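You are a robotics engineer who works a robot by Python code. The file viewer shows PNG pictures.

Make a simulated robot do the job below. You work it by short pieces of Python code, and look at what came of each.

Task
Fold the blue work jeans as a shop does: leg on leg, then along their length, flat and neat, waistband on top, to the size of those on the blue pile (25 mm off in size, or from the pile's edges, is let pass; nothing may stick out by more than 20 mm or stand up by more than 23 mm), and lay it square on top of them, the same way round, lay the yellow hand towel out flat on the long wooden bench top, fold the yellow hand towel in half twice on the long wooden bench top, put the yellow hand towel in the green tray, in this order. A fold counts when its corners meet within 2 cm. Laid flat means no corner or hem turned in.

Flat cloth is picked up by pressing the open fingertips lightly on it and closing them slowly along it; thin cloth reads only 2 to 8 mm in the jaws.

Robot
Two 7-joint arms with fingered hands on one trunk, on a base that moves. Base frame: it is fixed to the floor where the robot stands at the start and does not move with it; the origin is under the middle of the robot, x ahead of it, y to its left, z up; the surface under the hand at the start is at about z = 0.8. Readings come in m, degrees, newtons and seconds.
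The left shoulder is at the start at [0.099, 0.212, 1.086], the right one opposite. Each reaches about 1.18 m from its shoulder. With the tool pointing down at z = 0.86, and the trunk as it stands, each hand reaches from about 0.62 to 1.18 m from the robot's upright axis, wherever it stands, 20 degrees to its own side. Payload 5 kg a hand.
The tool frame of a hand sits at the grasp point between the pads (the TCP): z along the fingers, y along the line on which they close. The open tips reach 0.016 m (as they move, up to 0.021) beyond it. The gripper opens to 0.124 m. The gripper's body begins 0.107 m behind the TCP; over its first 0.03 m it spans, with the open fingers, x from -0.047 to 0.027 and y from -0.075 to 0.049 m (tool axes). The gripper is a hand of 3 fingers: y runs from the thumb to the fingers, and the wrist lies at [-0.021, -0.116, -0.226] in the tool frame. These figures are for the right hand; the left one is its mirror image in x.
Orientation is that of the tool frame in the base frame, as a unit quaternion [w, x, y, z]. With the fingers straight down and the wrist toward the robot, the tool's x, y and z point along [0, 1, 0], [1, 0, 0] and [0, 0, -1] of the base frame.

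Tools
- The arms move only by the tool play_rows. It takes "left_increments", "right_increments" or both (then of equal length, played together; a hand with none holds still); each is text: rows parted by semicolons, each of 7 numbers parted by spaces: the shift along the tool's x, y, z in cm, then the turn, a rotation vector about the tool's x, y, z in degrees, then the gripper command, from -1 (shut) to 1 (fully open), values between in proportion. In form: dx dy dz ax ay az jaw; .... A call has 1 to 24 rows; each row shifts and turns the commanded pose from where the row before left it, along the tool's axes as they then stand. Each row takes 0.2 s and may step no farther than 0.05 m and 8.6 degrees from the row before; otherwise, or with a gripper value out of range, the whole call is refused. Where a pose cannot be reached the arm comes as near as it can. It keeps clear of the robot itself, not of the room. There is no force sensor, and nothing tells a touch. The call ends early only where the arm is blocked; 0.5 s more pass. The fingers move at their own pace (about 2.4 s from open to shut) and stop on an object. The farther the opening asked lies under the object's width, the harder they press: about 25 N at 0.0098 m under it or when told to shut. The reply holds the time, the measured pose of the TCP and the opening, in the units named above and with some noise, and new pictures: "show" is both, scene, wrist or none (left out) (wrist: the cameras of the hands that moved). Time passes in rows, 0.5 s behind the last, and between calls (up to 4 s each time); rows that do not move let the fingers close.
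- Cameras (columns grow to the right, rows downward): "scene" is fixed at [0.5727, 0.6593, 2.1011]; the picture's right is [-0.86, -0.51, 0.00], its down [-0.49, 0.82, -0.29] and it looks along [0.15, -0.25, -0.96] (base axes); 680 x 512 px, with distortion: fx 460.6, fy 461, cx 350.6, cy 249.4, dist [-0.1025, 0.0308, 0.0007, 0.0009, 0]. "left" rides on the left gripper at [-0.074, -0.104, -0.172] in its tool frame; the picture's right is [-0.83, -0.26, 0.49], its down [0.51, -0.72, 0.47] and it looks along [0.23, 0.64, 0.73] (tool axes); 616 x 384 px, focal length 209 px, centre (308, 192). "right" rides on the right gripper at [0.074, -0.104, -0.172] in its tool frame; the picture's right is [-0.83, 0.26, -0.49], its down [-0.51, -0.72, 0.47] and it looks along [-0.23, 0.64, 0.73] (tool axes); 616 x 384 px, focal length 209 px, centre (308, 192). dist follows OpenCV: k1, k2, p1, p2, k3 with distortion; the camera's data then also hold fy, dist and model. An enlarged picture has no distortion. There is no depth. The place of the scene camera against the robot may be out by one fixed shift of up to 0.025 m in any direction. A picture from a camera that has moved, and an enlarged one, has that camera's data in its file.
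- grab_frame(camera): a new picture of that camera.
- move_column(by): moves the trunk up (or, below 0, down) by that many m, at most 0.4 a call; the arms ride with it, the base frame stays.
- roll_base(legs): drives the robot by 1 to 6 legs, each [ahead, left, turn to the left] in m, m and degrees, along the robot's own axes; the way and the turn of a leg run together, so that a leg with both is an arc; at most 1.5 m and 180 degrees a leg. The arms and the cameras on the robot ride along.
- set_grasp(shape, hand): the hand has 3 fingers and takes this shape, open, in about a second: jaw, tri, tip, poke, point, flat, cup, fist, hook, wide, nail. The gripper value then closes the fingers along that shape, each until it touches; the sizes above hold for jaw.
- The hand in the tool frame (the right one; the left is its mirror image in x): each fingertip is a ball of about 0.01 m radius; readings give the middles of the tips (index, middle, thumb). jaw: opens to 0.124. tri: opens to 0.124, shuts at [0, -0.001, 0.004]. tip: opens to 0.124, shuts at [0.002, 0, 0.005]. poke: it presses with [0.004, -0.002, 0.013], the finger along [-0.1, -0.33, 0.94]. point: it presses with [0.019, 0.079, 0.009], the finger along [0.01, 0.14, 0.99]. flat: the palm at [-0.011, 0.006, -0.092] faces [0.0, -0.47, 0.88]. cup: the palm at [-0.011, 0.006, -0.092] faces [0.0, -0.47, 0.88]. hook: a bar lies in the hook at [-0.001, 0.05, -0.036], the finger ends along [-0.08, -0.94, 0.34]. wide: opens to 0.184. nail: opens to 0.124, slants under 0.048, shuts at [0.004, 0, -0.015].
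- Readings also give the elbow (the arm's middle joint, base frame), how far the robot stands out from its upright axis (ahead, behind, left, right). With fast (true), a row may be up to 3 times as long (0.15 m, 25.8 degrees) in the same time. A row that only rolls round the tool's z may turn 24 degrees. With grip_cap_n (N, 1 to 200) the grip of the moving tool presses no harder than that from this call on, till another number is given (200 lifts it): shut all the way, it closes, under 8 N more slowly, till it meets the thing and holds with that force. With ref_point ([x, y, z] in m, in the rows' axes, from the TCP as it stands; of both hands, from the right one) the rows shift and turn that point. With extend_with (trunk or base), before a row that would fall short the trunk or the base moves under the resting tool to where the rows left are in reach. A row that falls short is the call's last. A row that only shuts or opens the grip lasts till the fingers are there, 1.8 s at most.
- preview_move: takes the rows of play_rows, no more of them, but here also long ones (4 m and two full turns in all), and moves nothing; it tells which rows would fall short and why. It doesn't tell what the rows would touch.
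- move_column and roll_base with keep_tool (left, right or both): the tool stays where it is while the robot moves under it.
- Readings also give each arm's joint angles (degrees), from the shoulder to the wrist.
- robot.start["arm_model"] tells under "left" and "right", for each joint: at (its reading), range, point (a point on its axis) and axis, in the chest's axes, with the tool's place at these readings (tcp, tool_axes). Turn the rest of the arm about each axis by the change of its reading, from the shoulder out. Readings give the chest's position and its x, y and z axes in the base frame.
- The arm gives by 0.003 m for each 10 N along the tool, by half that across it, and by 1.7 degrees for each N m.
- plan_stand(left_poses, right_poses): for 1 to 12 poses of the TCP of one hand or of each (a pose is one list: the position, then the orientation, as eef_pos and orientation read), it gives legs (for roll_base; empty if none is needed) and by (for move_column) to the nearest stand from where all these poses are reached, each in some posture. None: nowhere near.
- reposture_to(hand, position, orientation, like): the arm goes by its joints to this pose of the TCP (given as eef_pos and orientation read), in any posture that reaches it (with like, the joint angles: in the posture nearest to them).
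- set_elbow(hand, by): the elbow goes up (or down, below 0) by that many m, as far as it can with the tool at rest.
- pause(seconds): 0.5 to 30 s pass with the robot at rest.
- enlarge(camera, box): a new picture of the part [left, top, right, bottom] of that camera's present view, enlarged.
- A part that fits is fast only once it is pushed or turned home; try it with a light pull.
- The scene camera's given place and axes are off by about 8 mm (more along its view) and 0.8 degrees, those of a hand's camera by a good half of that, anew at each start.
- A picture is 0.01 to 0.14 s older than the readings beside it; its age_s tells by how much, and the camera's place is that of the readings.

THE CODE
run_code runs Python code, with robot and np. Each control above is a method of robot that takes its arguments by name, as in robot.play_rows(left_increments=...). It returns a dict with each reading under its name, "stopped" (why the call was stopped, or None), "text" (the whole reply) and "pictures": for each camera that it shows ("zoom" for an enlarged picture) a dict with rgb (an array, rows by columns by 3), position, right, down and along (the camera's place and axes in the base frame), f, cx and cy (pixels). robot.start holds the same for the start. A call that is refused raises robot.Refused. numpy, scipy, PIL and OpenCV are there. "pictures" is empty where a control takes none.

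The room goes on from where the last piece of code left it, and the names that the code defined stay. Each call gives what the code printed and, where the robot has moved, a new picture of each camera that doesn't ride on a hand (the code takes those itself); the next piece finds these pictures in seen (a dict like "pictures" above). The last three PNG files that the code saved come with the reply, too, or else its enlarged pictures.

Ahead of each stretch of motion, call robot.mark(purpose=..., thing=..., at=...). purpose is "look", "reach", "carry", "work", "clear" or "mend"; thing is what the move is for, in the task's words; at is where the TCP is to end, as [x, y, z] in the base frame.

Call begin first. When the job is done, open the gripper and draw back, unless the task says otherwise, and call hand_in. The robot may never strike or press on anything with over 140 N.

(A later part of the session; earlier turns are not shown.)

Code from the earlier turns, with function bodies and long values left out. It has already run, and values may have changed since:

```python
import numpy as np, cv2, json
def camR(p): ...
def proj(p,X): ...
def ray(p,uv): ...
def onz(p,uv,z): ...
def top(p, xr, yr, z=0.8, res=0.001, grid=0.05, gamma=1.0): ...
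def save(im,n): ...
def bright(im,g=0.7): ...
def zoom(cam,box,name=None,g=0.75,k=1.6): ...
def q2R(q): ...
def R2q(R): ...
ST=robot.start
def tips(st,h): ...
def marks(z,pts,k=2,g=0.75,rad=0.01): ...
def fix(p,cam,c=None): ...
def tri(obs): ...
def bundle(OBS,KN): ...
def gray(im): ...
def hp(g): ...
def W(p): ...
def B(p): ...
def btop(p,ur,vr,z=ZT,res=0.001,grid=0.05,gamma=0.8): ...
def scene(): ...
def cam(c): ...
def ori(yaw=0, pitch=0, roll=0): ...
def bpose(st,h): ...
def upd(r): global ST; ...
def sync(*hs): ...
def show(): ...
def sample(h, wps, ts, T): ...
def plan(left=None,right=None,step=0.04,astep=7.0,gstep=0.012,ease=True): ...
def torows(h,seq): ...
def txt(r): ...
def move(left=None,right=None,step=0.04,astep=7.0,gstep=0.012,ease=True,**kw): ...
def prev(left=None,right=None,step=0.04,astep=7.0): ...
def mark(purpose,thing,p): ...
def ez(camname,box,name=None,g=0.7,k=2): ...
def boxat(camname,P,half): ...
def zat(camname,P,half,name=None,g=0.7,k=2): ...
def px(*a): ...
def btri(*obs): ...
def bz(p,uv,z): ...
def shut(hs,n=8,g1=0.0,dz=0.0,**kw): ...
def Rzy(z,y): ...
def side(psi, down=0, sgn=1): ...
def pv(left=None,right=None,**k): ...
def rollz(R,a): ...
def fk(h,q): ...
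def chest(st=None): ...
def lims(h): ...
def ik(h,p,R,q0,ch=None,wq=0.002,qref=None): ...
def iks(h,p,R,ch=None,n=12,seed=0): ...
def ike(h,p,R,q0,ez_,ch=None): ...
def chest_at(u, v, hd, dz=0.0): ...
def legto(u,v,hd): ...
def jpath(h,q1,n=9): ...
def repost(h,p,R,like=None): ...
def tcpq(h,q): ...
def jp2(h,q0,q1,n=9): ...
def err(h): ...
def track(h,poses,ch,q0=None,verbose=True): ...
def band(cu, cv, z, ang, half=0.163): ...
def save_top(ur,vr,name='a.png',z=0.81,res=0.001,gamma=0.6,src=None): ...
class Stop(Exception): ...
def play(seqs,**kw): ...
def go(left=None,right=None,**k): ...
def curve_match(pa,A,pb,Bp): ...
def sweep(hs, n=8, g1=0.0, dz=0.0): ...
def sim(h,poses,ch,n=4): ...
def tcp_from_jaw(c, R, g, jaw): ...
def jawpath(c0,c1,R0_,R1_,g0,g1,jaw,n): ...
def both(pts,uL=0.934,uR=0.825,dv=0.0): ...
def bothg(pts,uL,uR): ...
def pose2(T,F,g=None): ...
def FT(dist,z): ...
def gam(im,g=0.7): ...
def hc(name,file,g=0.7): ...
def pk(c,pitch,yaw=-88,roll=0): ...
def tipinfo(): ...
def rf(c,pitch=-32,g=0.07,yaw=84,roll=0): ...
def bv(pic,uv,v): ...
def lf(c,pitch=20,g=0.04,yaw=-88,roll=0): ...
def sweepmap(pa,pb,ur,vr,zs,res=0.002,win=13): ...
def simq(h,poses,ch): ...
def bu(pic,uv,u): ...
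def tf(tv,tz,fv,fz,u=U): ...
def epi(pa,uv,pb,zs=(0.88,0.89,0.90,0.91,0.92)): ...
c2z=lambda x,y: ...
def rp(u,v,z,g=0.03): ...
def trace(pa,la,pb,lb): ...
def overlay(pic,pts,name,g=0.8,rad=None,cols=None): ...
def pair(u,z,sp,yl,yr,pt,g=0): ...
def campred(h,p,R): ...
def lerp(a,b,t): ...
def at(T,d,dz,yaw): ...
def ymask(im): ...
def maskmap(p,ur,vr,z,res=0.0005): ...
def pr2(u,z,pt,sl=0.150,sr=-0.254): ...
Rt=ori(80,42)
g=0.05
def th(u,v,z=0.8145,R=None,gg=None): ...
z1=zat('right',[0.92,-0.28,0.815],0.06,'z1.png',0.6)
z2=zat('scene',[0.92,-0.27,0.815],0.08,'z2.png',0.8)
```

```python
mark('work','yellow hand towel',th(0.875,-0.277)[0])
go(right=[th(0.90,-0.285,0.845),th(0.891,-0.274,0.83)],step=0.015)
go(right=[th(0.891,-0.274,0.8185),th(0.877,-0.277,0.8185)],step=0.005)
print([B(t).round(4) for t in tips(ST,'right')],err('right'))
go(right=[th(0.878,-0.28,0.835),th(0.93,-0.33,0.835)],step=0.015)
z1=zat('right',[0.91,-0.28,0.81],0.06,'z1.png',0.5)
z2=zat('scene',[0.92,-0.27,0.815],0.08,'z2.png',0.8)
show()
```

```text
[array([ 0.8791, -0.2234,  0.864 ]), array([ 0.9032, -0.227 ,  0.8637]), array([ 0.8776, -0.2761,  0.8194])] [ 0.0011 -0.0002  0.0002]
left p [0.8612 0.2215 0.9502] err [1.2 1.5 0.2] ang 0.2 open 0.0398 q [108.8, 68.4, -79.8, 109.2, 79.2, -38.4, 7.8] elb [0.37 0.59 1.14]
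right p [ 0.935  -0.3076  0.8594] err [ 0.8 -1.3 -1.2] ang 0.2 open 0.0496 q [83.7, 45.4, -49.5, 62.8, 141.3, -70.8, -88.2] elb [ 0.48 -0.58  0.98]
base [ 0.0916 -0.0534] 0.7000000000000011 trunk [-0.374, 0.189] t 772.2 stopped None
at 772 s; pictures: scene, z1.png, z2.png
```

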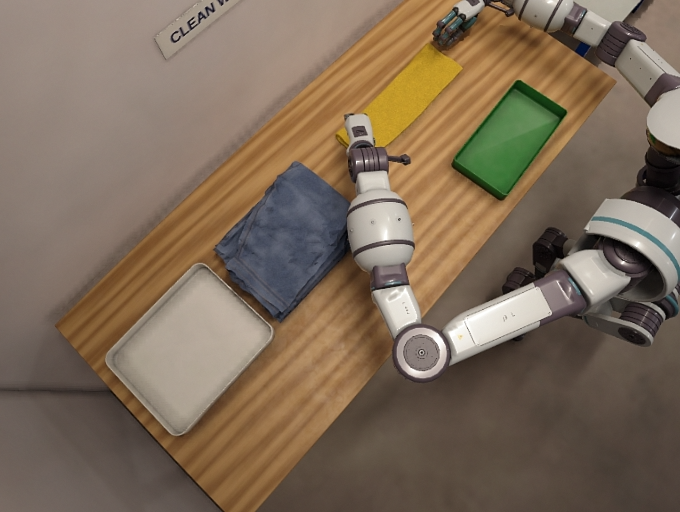

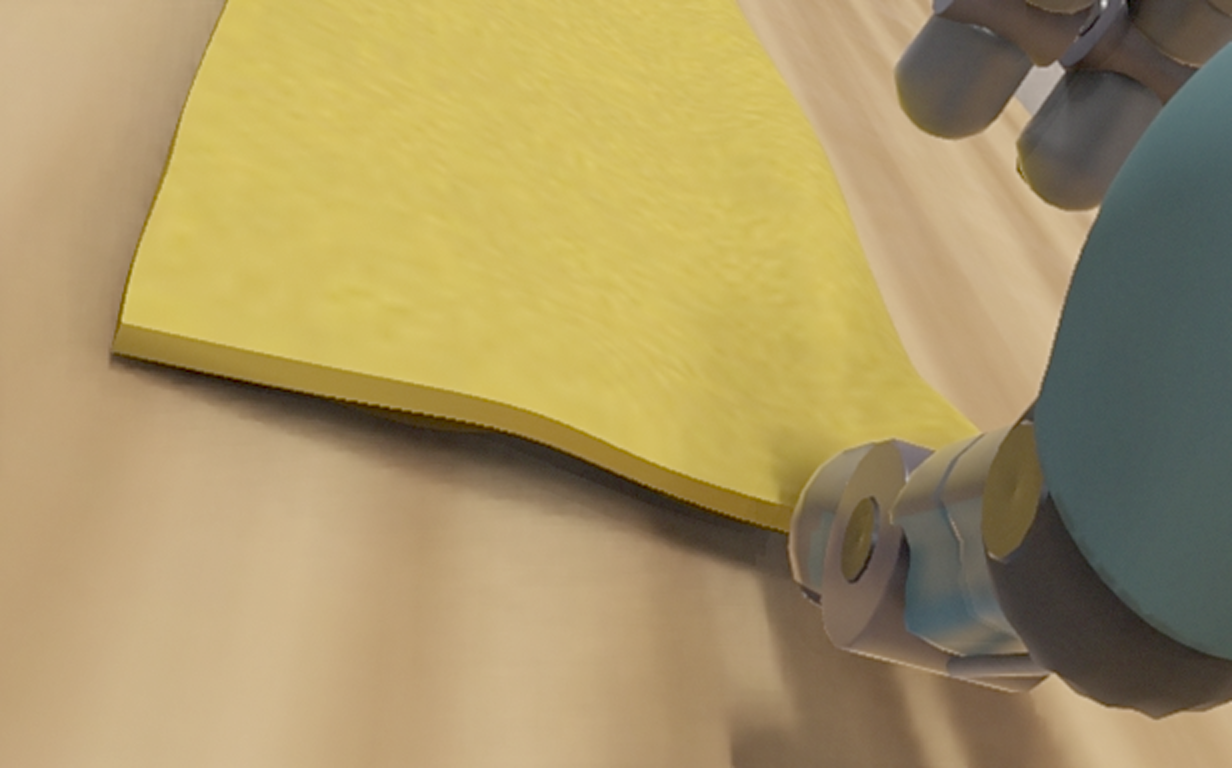

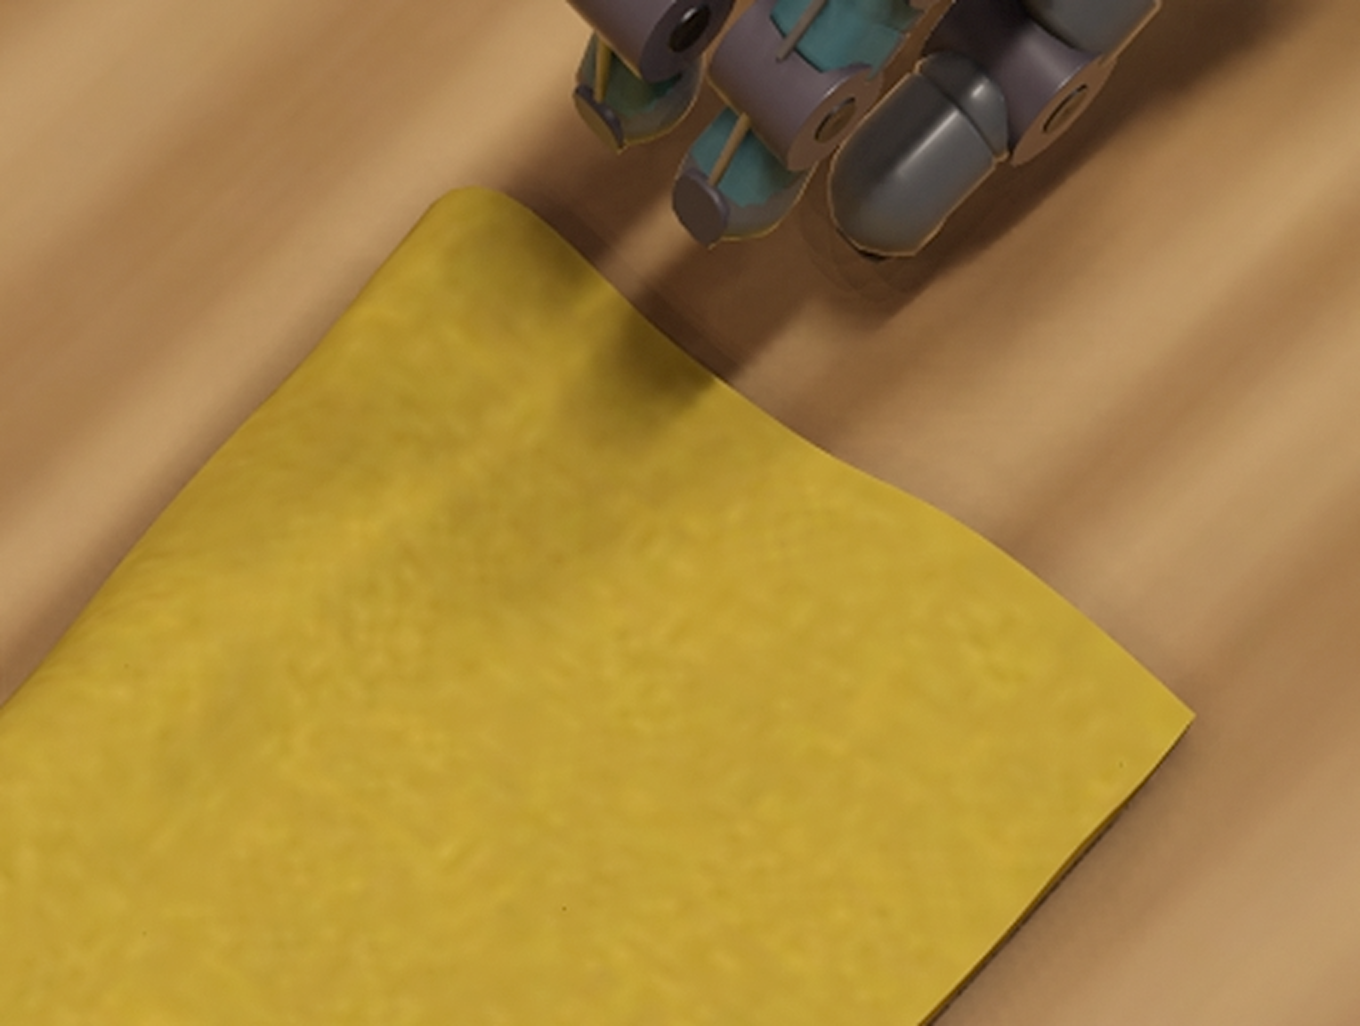

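```python
print('corner',btri((z1,(120,322)),(z2,(1195,715))))
for q,z in [((440,430),0.801),((340,402),0.801),((490,432),0.802)]: print(q,bz(z1,q,z).round(4))
z3=zat('right',[0.88,-0.29,0.806],0.03,'z3.png',0.3)
zs=zat('scene',[0.9,-0.04,0.82],0.25,None,0.9)
save(btop(zs,(0.75,1.1),(-0.35,0.25),z=0.809,res=0.0005,gamma=0.9),'top.png')
pr=cam('right'); pl=cam('left')
for nm,p in (('scene',zs),('left',pl),('right',pr)):
    us,vs,M=maskmap(p,(0.75,1.15),(-0.35,0.25),0.809)
    print(nm,B(p['position']).round(3),[(v,float(us[M[:,np.argmin(abs(vs-v))]].min().round(3)),float(us[M[:,np.argmin(abs(vs-v))]].max().round(3))) if M[:,np.argmin(abs(vs-v))].any() else None for v in (0.15,0.05,-0.05,-0.15,-0.2,-0.24,-0.27)])
```

```text
corner (array([ 0.8389, -0.303 ,  0.8066]), [array([-1.,  0.]), array([-1., -1.])])
(440, 430) [ 0.8847 -0.2927  0.801 ]
(340, 402) [ 0.8698 -0.2945  0.801 ]
(490, 432) [ 0.892  -0.2905  0.802 ]
scene [0.435 0.738 2.096] [(0.15, 0.968, 0.982), (0.05, 0.832, 0.978), (-0.05, 0.83, 0.979), (-0.15, 0.834, 0.984), (-0.2, 0.836, 0.987), (-0.24, 0.836, 0.99), (-0.27, 0.837, 0.992)]
left [0.699 0.248 1.087] [(0.15, 0.837, 0.982), (0.05, 0.831, 0.978), (-0.05, 0.829, 0.984), (-0.15, 0.832, 0.989), (-0.2, 0.833, 0.986), (-0.24, 0.832, 0.987), (-0.27, 0.834, 0.992)]
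right [ 0.824 -0.484  0.921] [(0.15, 0.837, 0.981), (0.05, 0.83, 0.982), (-0.05, 0.829, 0.99), (-0.15, 0.832, 0.992), (-0.2, 0.834, 0.988), (-0.24, 0.835, 0.998), (-0.27, 0.836, 0.958)]
at 772 s; pictures: z3.png, top.png
```

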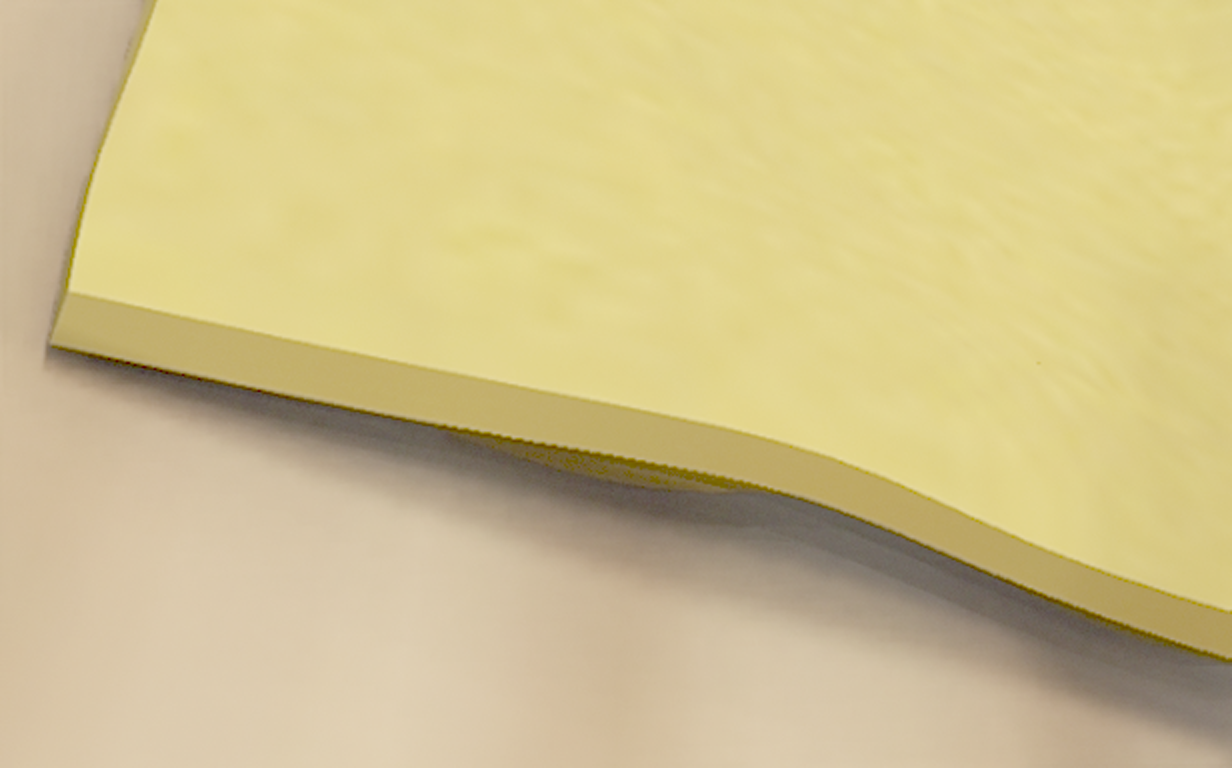

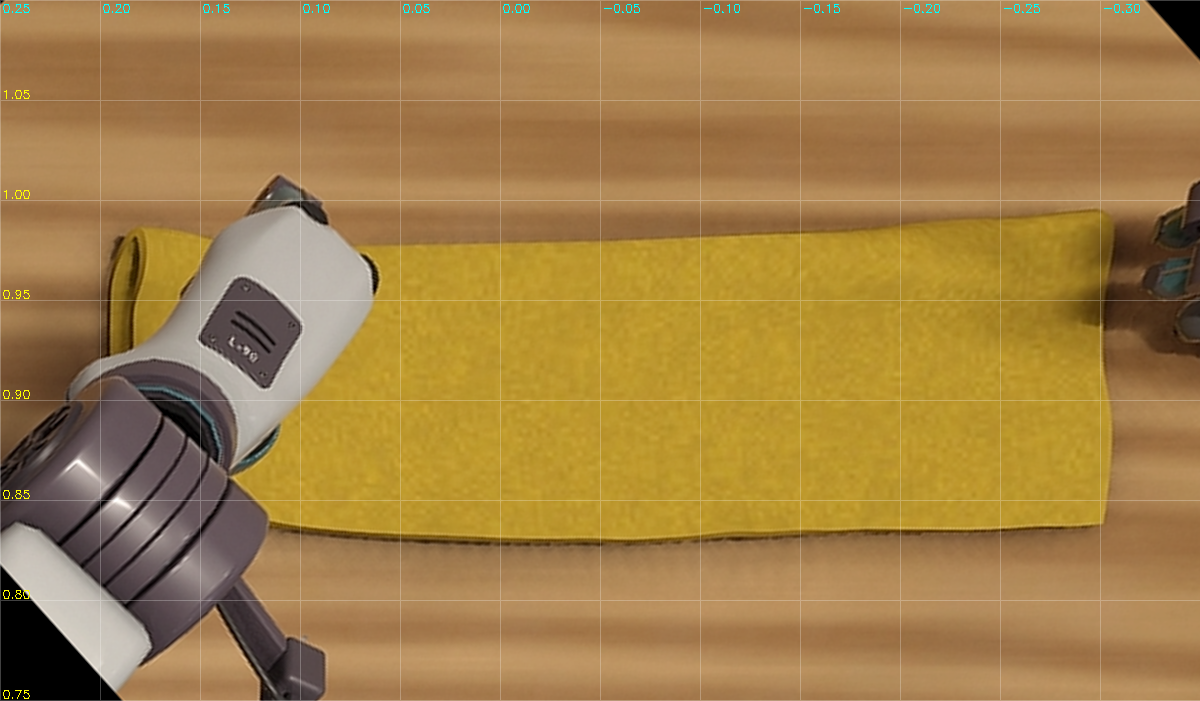

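```python
mark('work','yellow hand towel',th(0.985,-0.266)[0])
go(right=[th(0.955,-0.285,0.84),th(0.961,-0.276,0.833)],step=0.015)
go(right=[th(0.961,-0.276,0.8225)],step=0.005)
print([B(t).round(4) for t in tips(ST,'right')],err('right'))
za=zat('right',[0.93,-0.28,0.81],0.07,'za.png',0.5)
go(right=[th(0.985,-0.267,0.8228)],step=0.004)
print([B(t).round(4) for t in tips(ST,'right')],err('right'))
z1=zat('right',[0.91,-0.28,0.81],0.07,'z1.png',0.5)
z2=zat('scene',[0.92,-0.27,0.815],0.08,'z2.png',0.8)
show()
```

```text
[array([ 0.9638, -0.223 ,  0.8657]), array([ 0.9878, -0.2266,  0.8654]), array([ 0.9622, -0.2774,  0.8191])] [ 0.0017 -0.0008 -0.0022]
[array([ 0.9872, -0.2142,  0.8665]), array([ 1.0113, -0.2177,  0.8662]), array([ 0.9857, -0.2685,  0.8199])] [ 0.0011 -0.0009 -0.0017]
left p [0.8613 0.2216 0.9501] err [1.3 1.6 0.1] ang 0.2 open 0.0398 q [108.6, 68.3, -79.9, 109.1, 79.1, -38.2, 7.8] elb [0.37 0.59 1.14]
right p [ 0.9903 -0.2443  0.8467] err [ 1.1 -0.9 -1.7] ang 0.1 open 0.0498 q [88.6, 35.7, -51.9, 51.7, 138.6, -70.9, -89.7] elb [ 0.53 -0.52  0.98]
base [ 0.0916 -0.0534] 0.7000000000000011 trunk [-0.374, 0.189] t 776.8 stopped None
at 777 s; pictures: scene, za.png, z1.png, z2.png
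```

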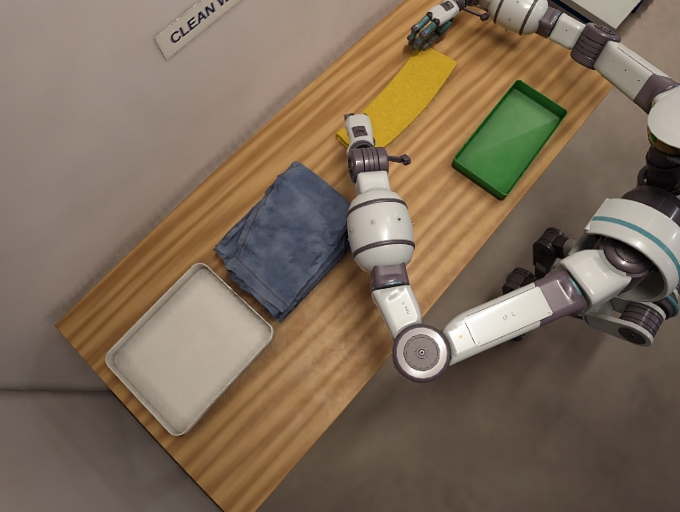

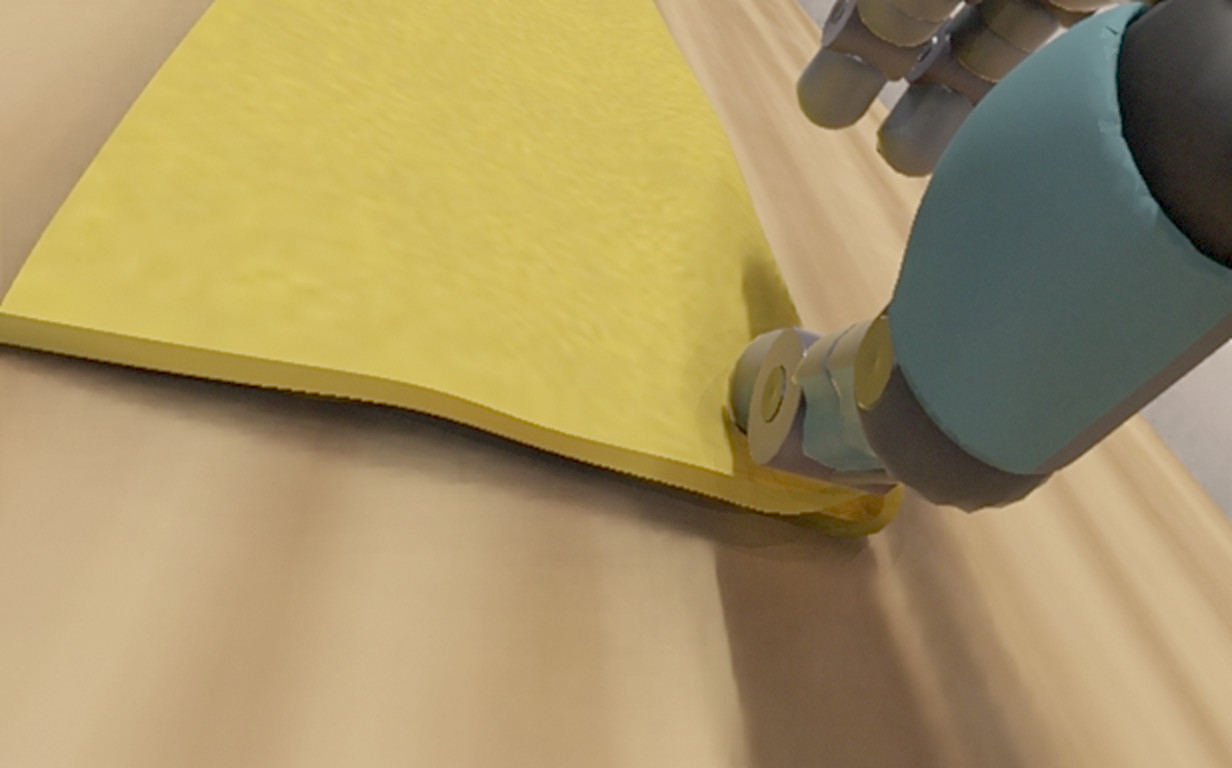

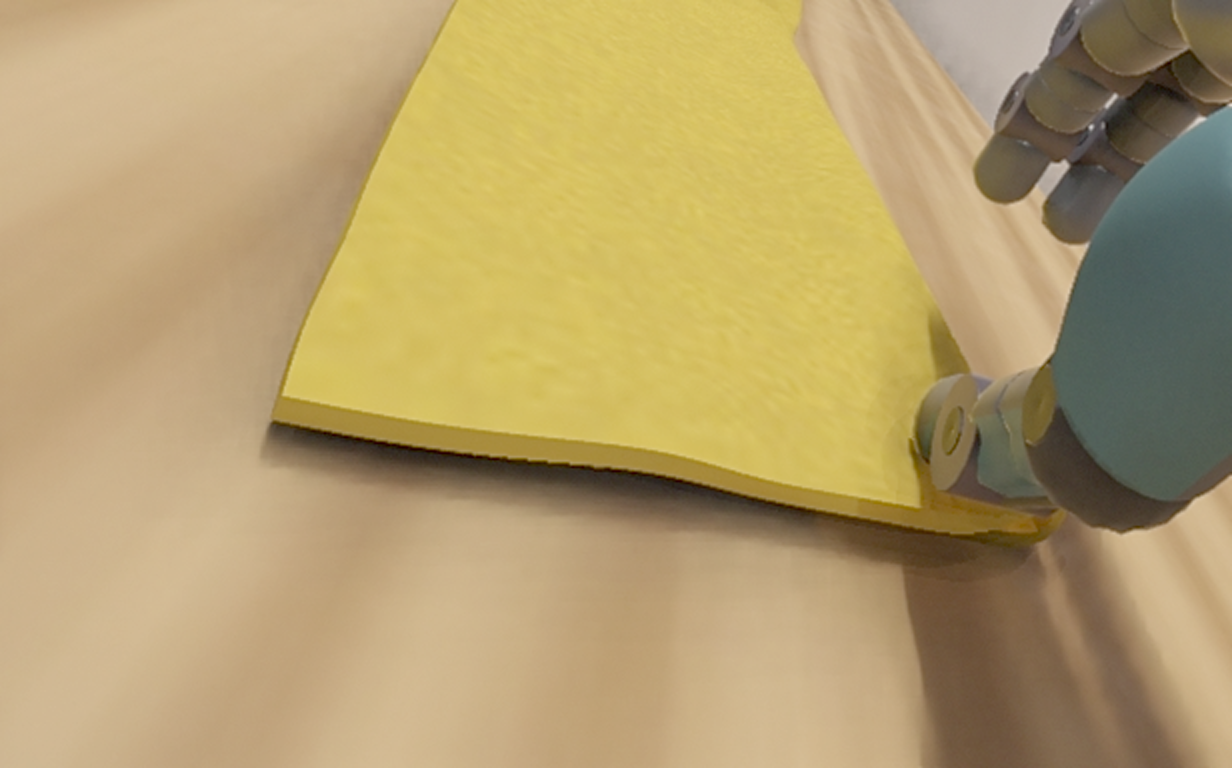

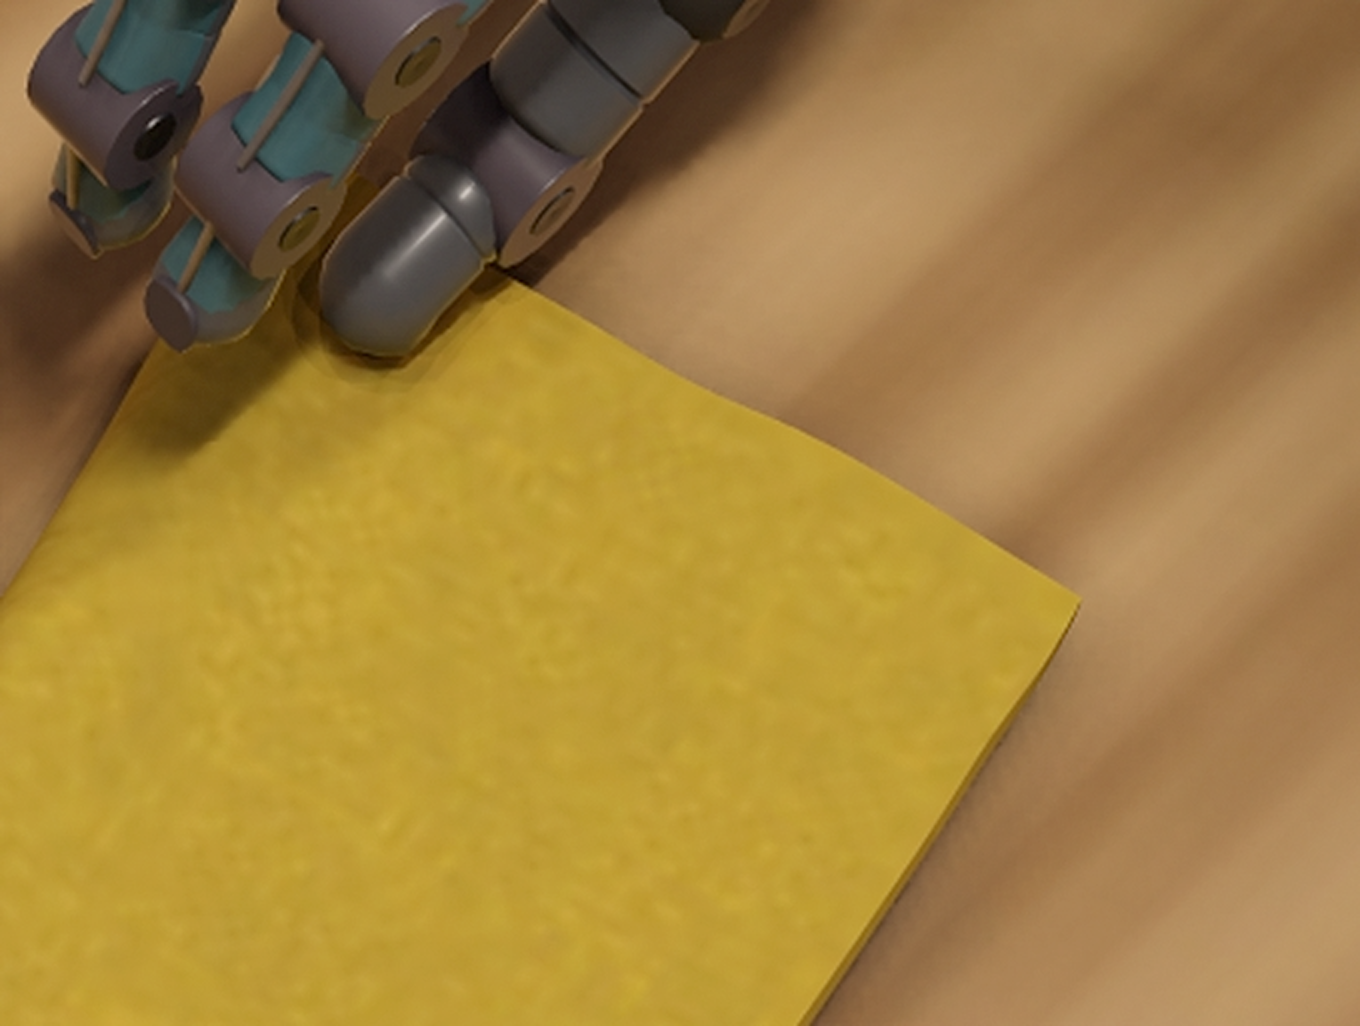

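```python
c=btri((z1,(282,397)),(z2,(1080,601))); print(c)
T=np.array([0.846,-0.284,0.8125]); F=np.array([0.973,-0.254,0.819])
P=pose2(T,F); print(P[0],P[2])
mark('mend','yellow hand towel',P[0])
print(simq('right',[(P[0]+[0,0,0.03],P[1])],chest())[0])
go(right=[th(0.985,-0.268,0.845),(P[0]+[0.02,0,0.07],ori(45,22),0.08),(P[0]+[0,0,0.022],P[1],P[2])]); show()
print([B(t).round(4) for t in tips(ST,'right')],err('right'))
z1=zat('right',[0.91,-0.27,0.81],0.09,'z1.png',0.6)
z2=zat('scene',[0.92,-0.25,0.815],0.11,'z2.png',0.8)
```

```text
(array([ 0.8659, -0.3052,  0.8102]), [array([-4., -0.]), array([-3., -2.])])
[ 0.9092 -0.2691  0.8197] 0.10977174771333446
   r [ 0.91 -0.27  0.85] [ 133.   51. -120.  104.   55.  -40.   61.] e 0.000 m 26 elb [ 0.5  -0.61  1.23] wr [ 0.79 -0.32  1.07]

left p [0.8613 0.2214 0.9502] err [1.3 1.4 0.2] ang 0.2 open 0.0398 q [108.8, 68.4, -79.8, 109.2, 79.2, -38.4, 7.8] elb [0.37 0.59 1.14]
right p [ 0.9106 -0.2705  0.8417] err [ 1.4 -1.4 -0. ] ang 0.3 open 0.109 q [105.8, 54.7, -84.4, 103.3, 51.5, -53.6, 46.3] elb [ 0.48 -0.63  1.1 ]
base [ 0.0916 -0.0534] 0.7000000000000011 trunk [-0.374, 0.189] t 779.9 stopped None
[array([ 0.9717, -0.2473,  0.8415]), array([ 0.9751, -0.2709,  0.8405]), array([ 0.8482, -0.285 ,  0.8329])] [ 0.0014 -0.0014 -0.    ]
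at 780 s; pictures: scene, z1.png, z2.png
```

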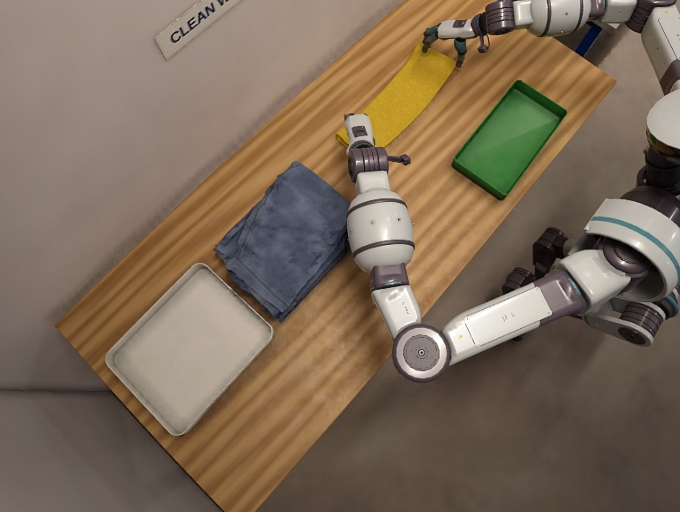

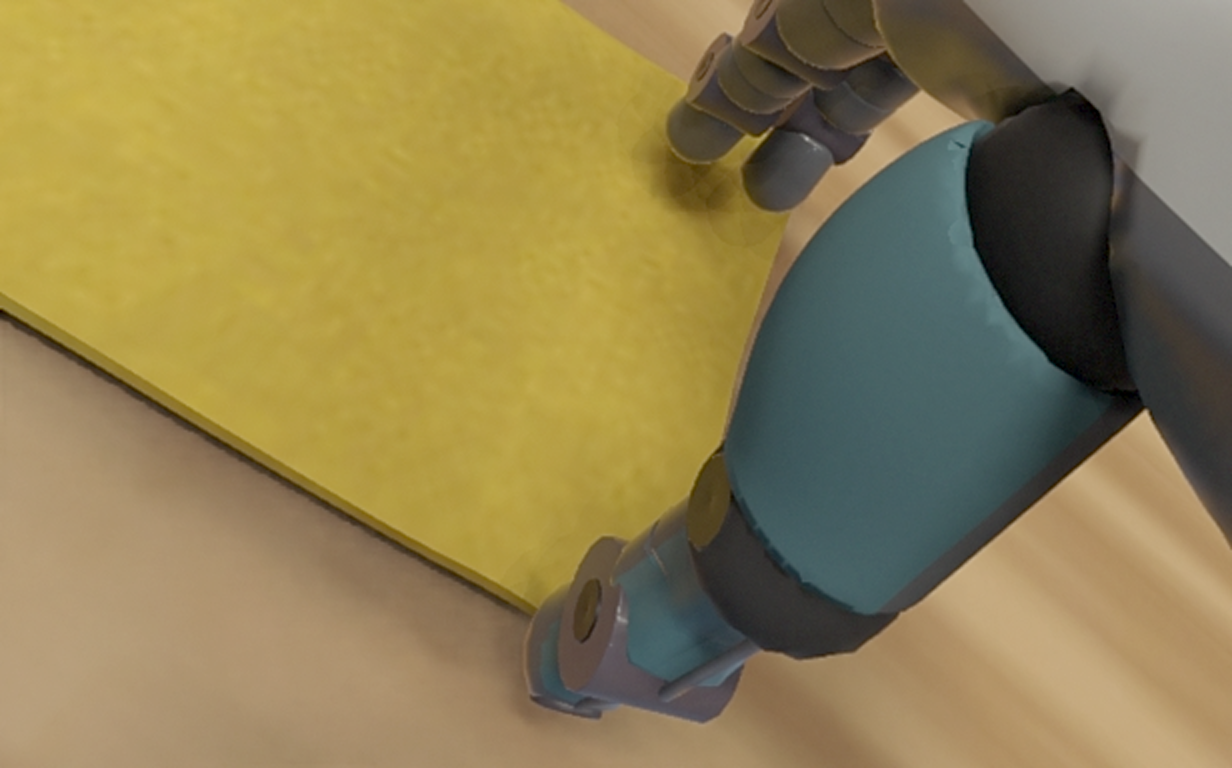

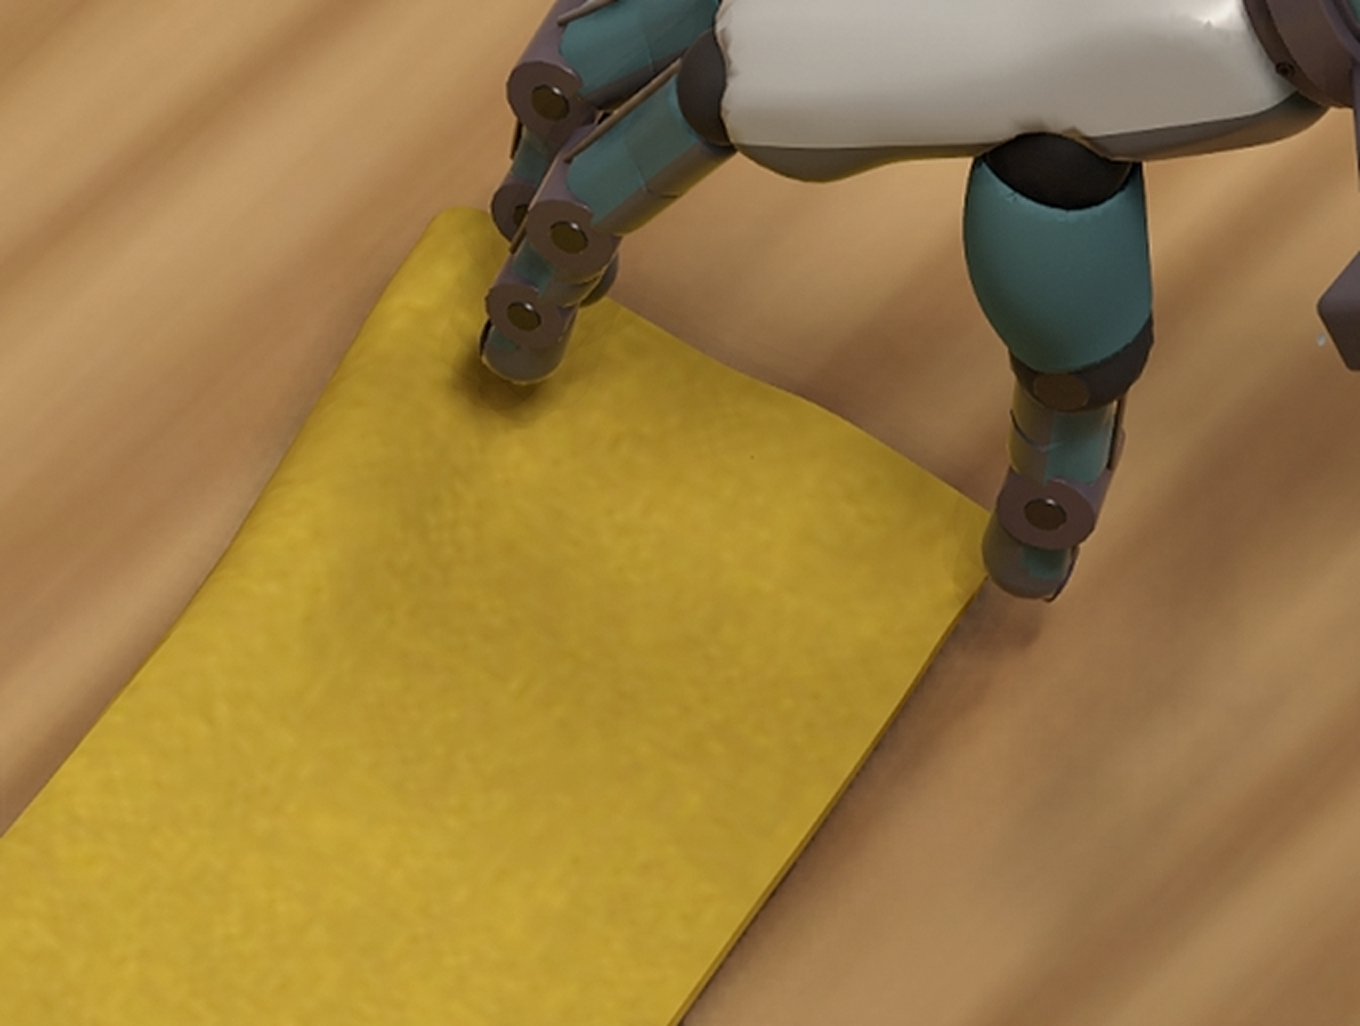

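```python
for q in [(986,570),(900,695),(750,900),(985,510),(440,210),(330,385)]: print(q,bz(z2,q,0.808).round(4))
T=np.array([0.845,-0.283,0.812]); F=np.array([0.972,-0.254,0.817])
P=pose2(T,F)
go(right=[P],step=0.007)
print([B(t).round(4) for t in tips(ST,'right')],err('right'))
T1=np.array([0.876,-0.2745,0.812])
go(right=[pose2(T1,F)],step=0.003,gstep=0.005)
print([B(t).round(4) for t in tips(ST,'right')],err('right'))
z1=zat('right',[0.91,-0.26,0.81],0.08,'z1.png',0.6)
z2=zat('scene',[0.92,-0.25,0.815],0.11,'z2.png',0.8)
z3=zat('left',[0.89,-0.24,0.815],0.08,'z3.png',0.7)
```

```text
(986, 570) [ 0.8624 -0.2938  0.808 ]
(900, 695) [ 0.856  -0.2534  0.808 ]
(750, 900) [ 0.8472 -0.1871  0.808 ]
(985, 510) [ 0.8728 -0.3067  0.808 ]
(440, 210) [ 1.0199 -0.2878  0.808 ]
(330, 385) [ 1.0075 -0.2322  0.808 ]
[array([ 0.9725, -0.2452,  0.8172]), array([ 0.9771, -0.2711,  0.817 ]), array([ 0.8472, -0.2836,  0.8107])] [ 0.0028 -0.0005 -0.0001]
[array([ 0.9727, -0.2444,  0.8176]), array([ 0.9769, -0.2702,  0.8185]), array([ 0.8762, -0.275 ,  0.8116])] [0.0012 0.     0.0005]
at 783 s; pictures: scene, z1.png, z2.png, z3.png
```

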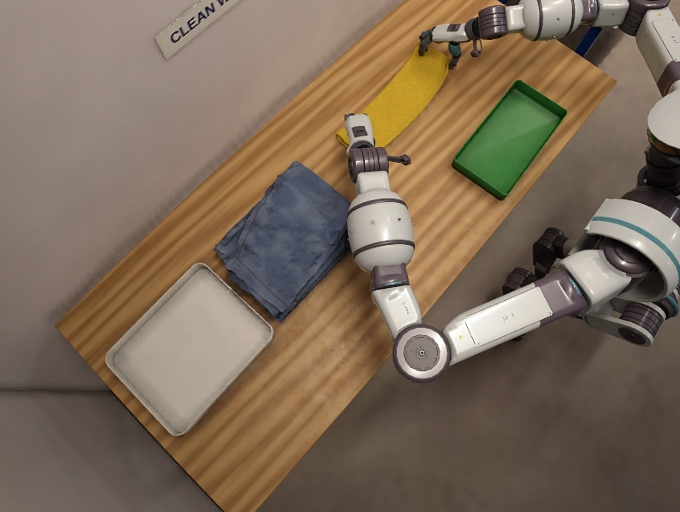

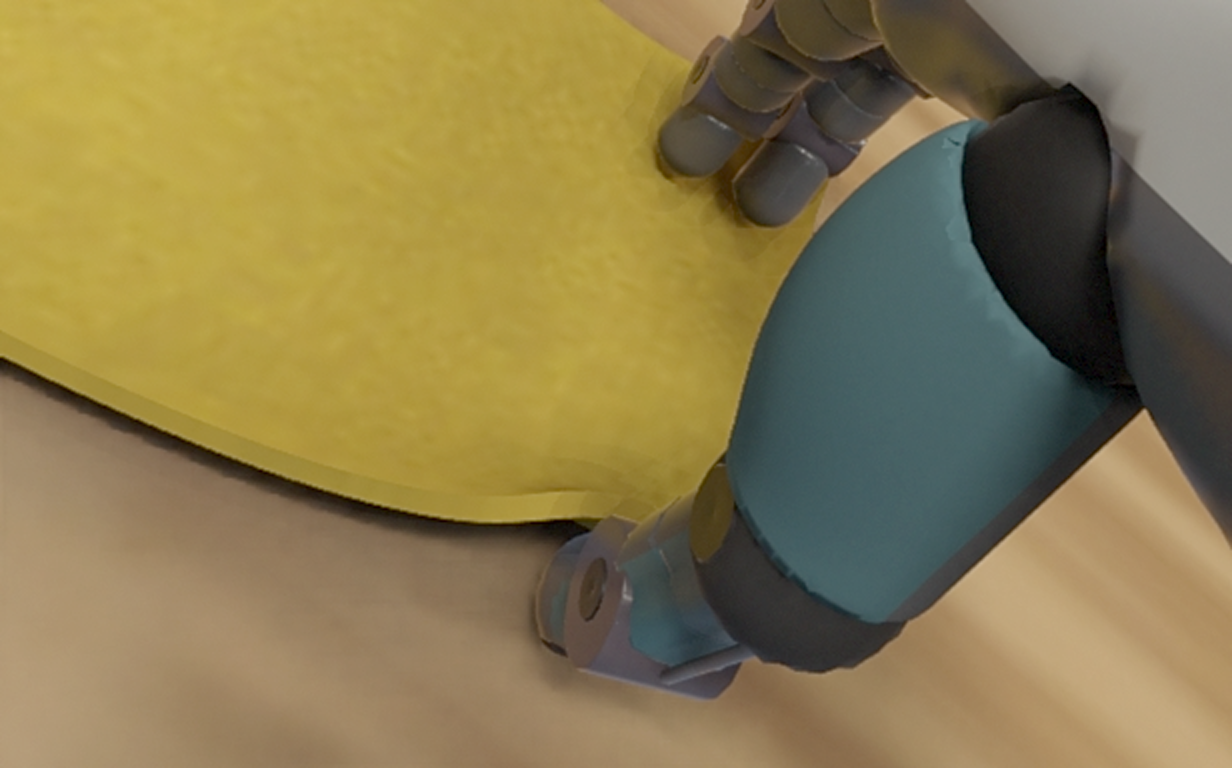

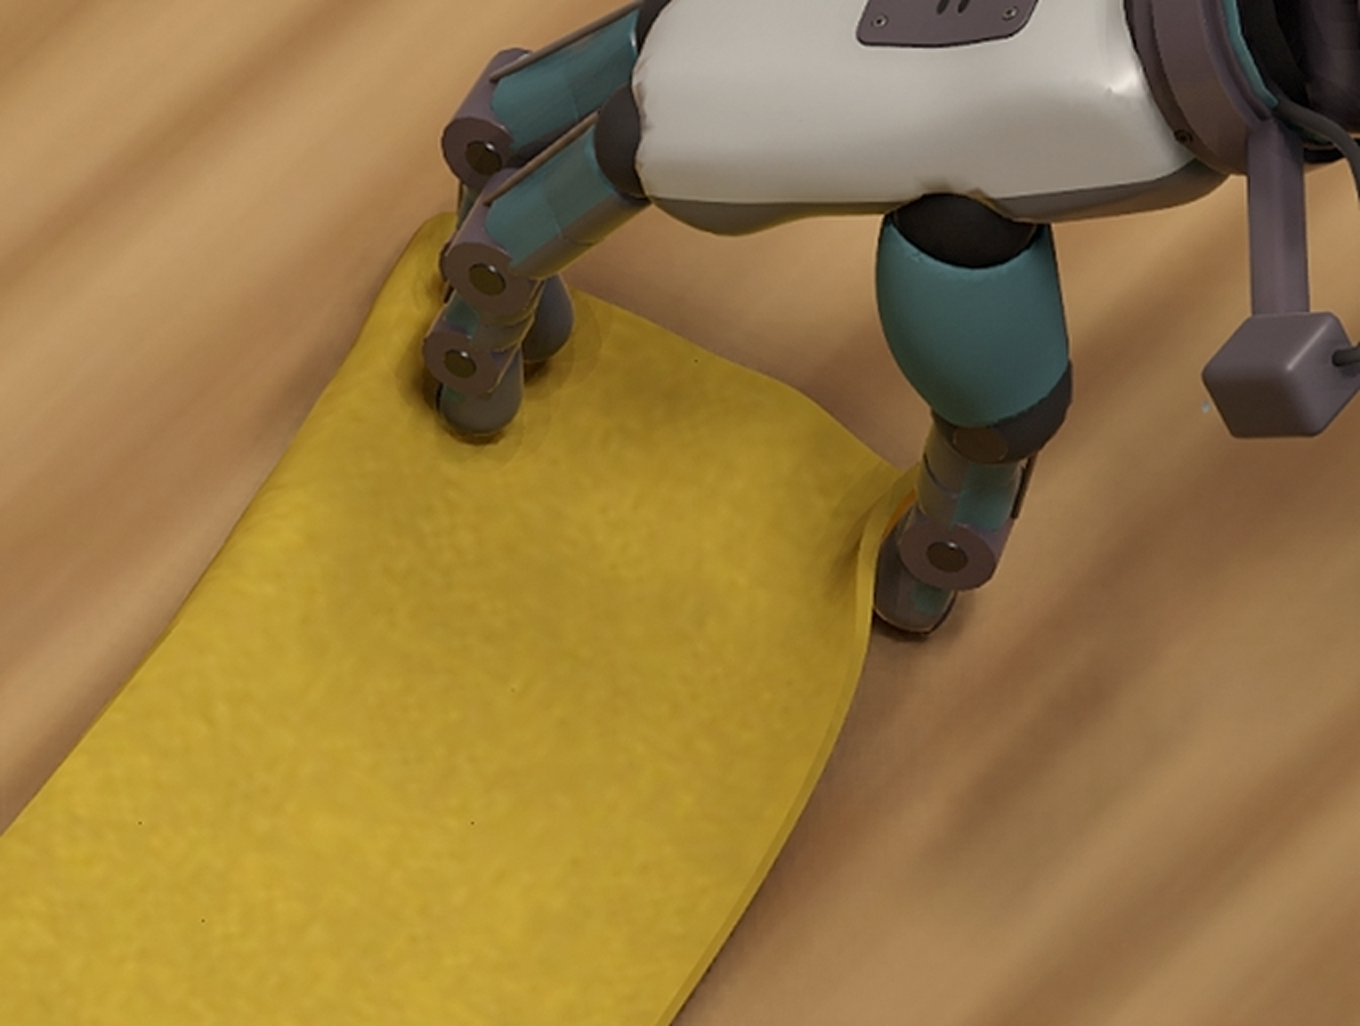

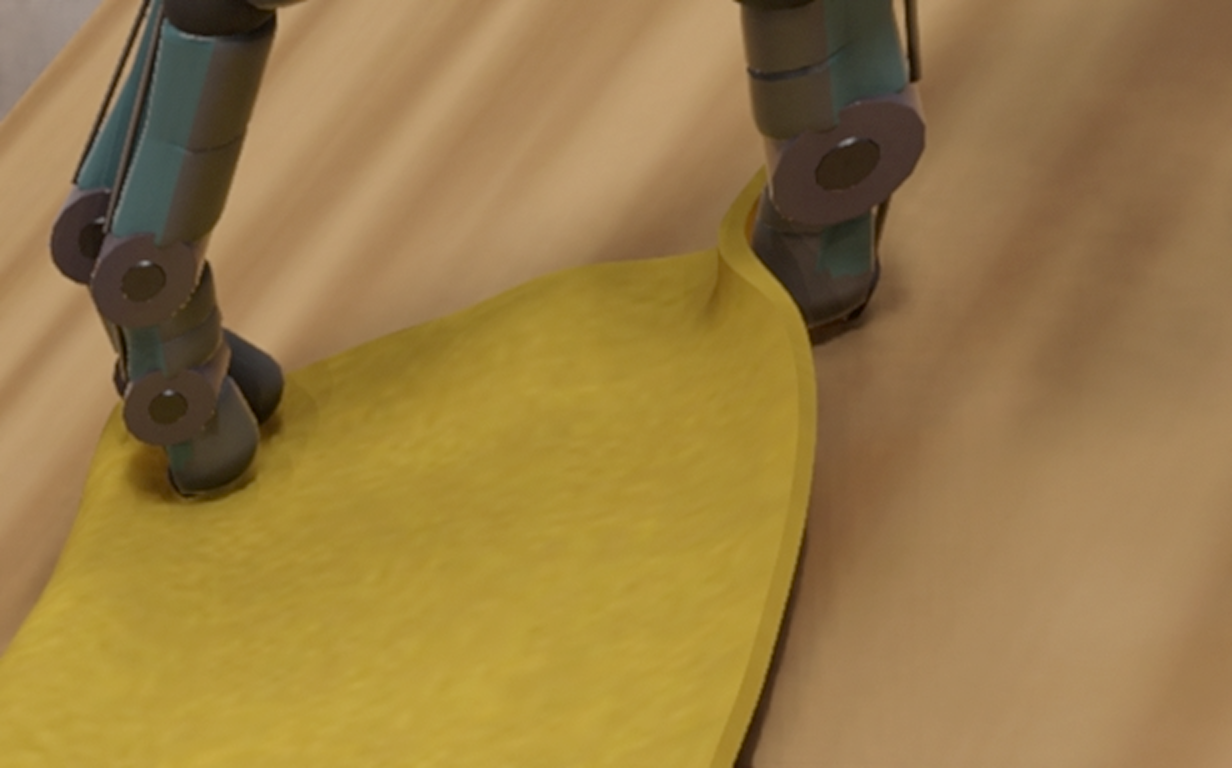

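```python
z4=zat('right',[0.885,-0.262,0.808],0.025,'z4.png',0.45)
for q,z in [((575,520),0.802),((592,528),0.802)]: print(q,bz(z1,q,z).round(4))
print('hem'); trace(z3,[(735,235),(775,290),(805,350),(808,450),(790,570),(755,690)],z1,[(640,510),(570,503),(490,510),(400,500),(300,475),(150,412),(0,342)])
```

```text
(575, 520) [ 0.8854 -0.2677  0.802 ]
(592, 528) [ 0.8863 -0.2716  0.802 ]
hem
(735, 235) [ 0.8772 -0.2636  0.8302] 0.0 [610. 507.]
(775, 290) [ 0.8665 -0.2477  0.8254] 2.0 [496. 510.]
(805, 350) [ 0.8551 -0.225   0.8244] 0.0 [343. 486.]
(808, 450) [ 0.8413 -0.1807  0.8303] 0.0 [ 43. 362.]
(790, 570) [ 0.8441 -0.1725  0.8126] 20.6 [ 11. 347.]
(755, 690) [ 0.8491 -0.1661  0.7924] 25.8 [  0. 342.]
at 783 s; pictures: z4.png
```

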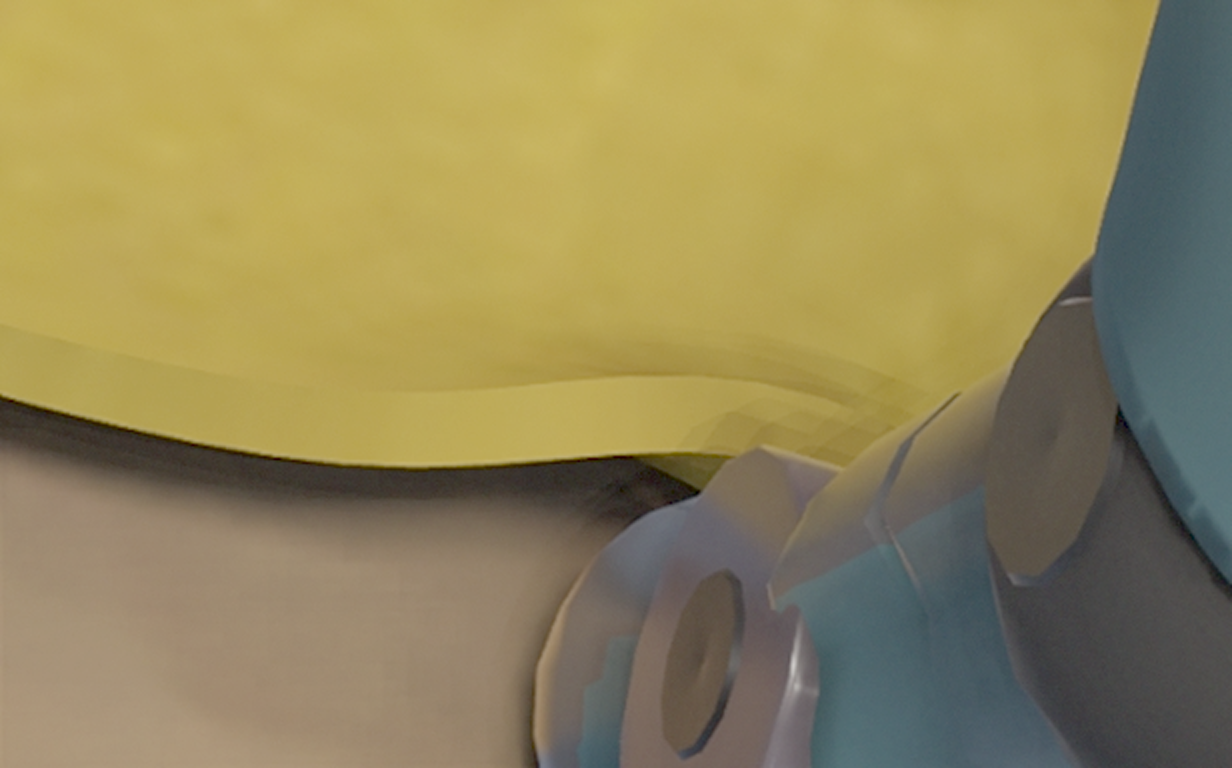

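```python
Tp=np.array([0.8935,-0.2715,0.8125])
go(right=[pose2([0.878,-0.274,0.8185],F),pose2([0.8935,-0.2715,0.8185],F),pose2(Tp,F+[0,0,0.0015])],step=0.003,gstep=0.005,astep=2)
print([B(t).round(4) for t in tips(ST,'right')],err('right'))
za=zat('left',[0.92,-0.24,0.815],0.09,'za.png',0.7)
F1=np.array([0.972,-0.254,0.820]); F2=np.array([0.996,-0.245,0.8205])
go(right=[pose2(Tp,F1),pose2(Tp,F2)],step=0.002,gstep=0.004,astep=2)
print([B(t).round(4) for t in tips(ST,'right')],err('right'))
z2=zat('scene',[0.92,-0.25,0.815],0.11,'z2.png',0.8)
z3=zat('left',[0.92,-0.24,0.815],0.09,'z3.png',0.7)
```

```text
[array([ 0.9665, -0.2479,  0.8167]), array([ 0.9711, -0.2715,  0.8177]), array([ 0.9033, -0.2698,  0.8118])] [ 0.0013 -0.0013 -0.0014]
[array([ 0.9941, -0.2387,  0.82  ]), array([ 1.0036, -0.262 ,  0.8215]), array([ 0.89  , -0.2747,  0.8119])] [ 0.0019 -0.002   0.    ]
at 789 s; pictures: scene, za.png, z2.png, z3.png
```

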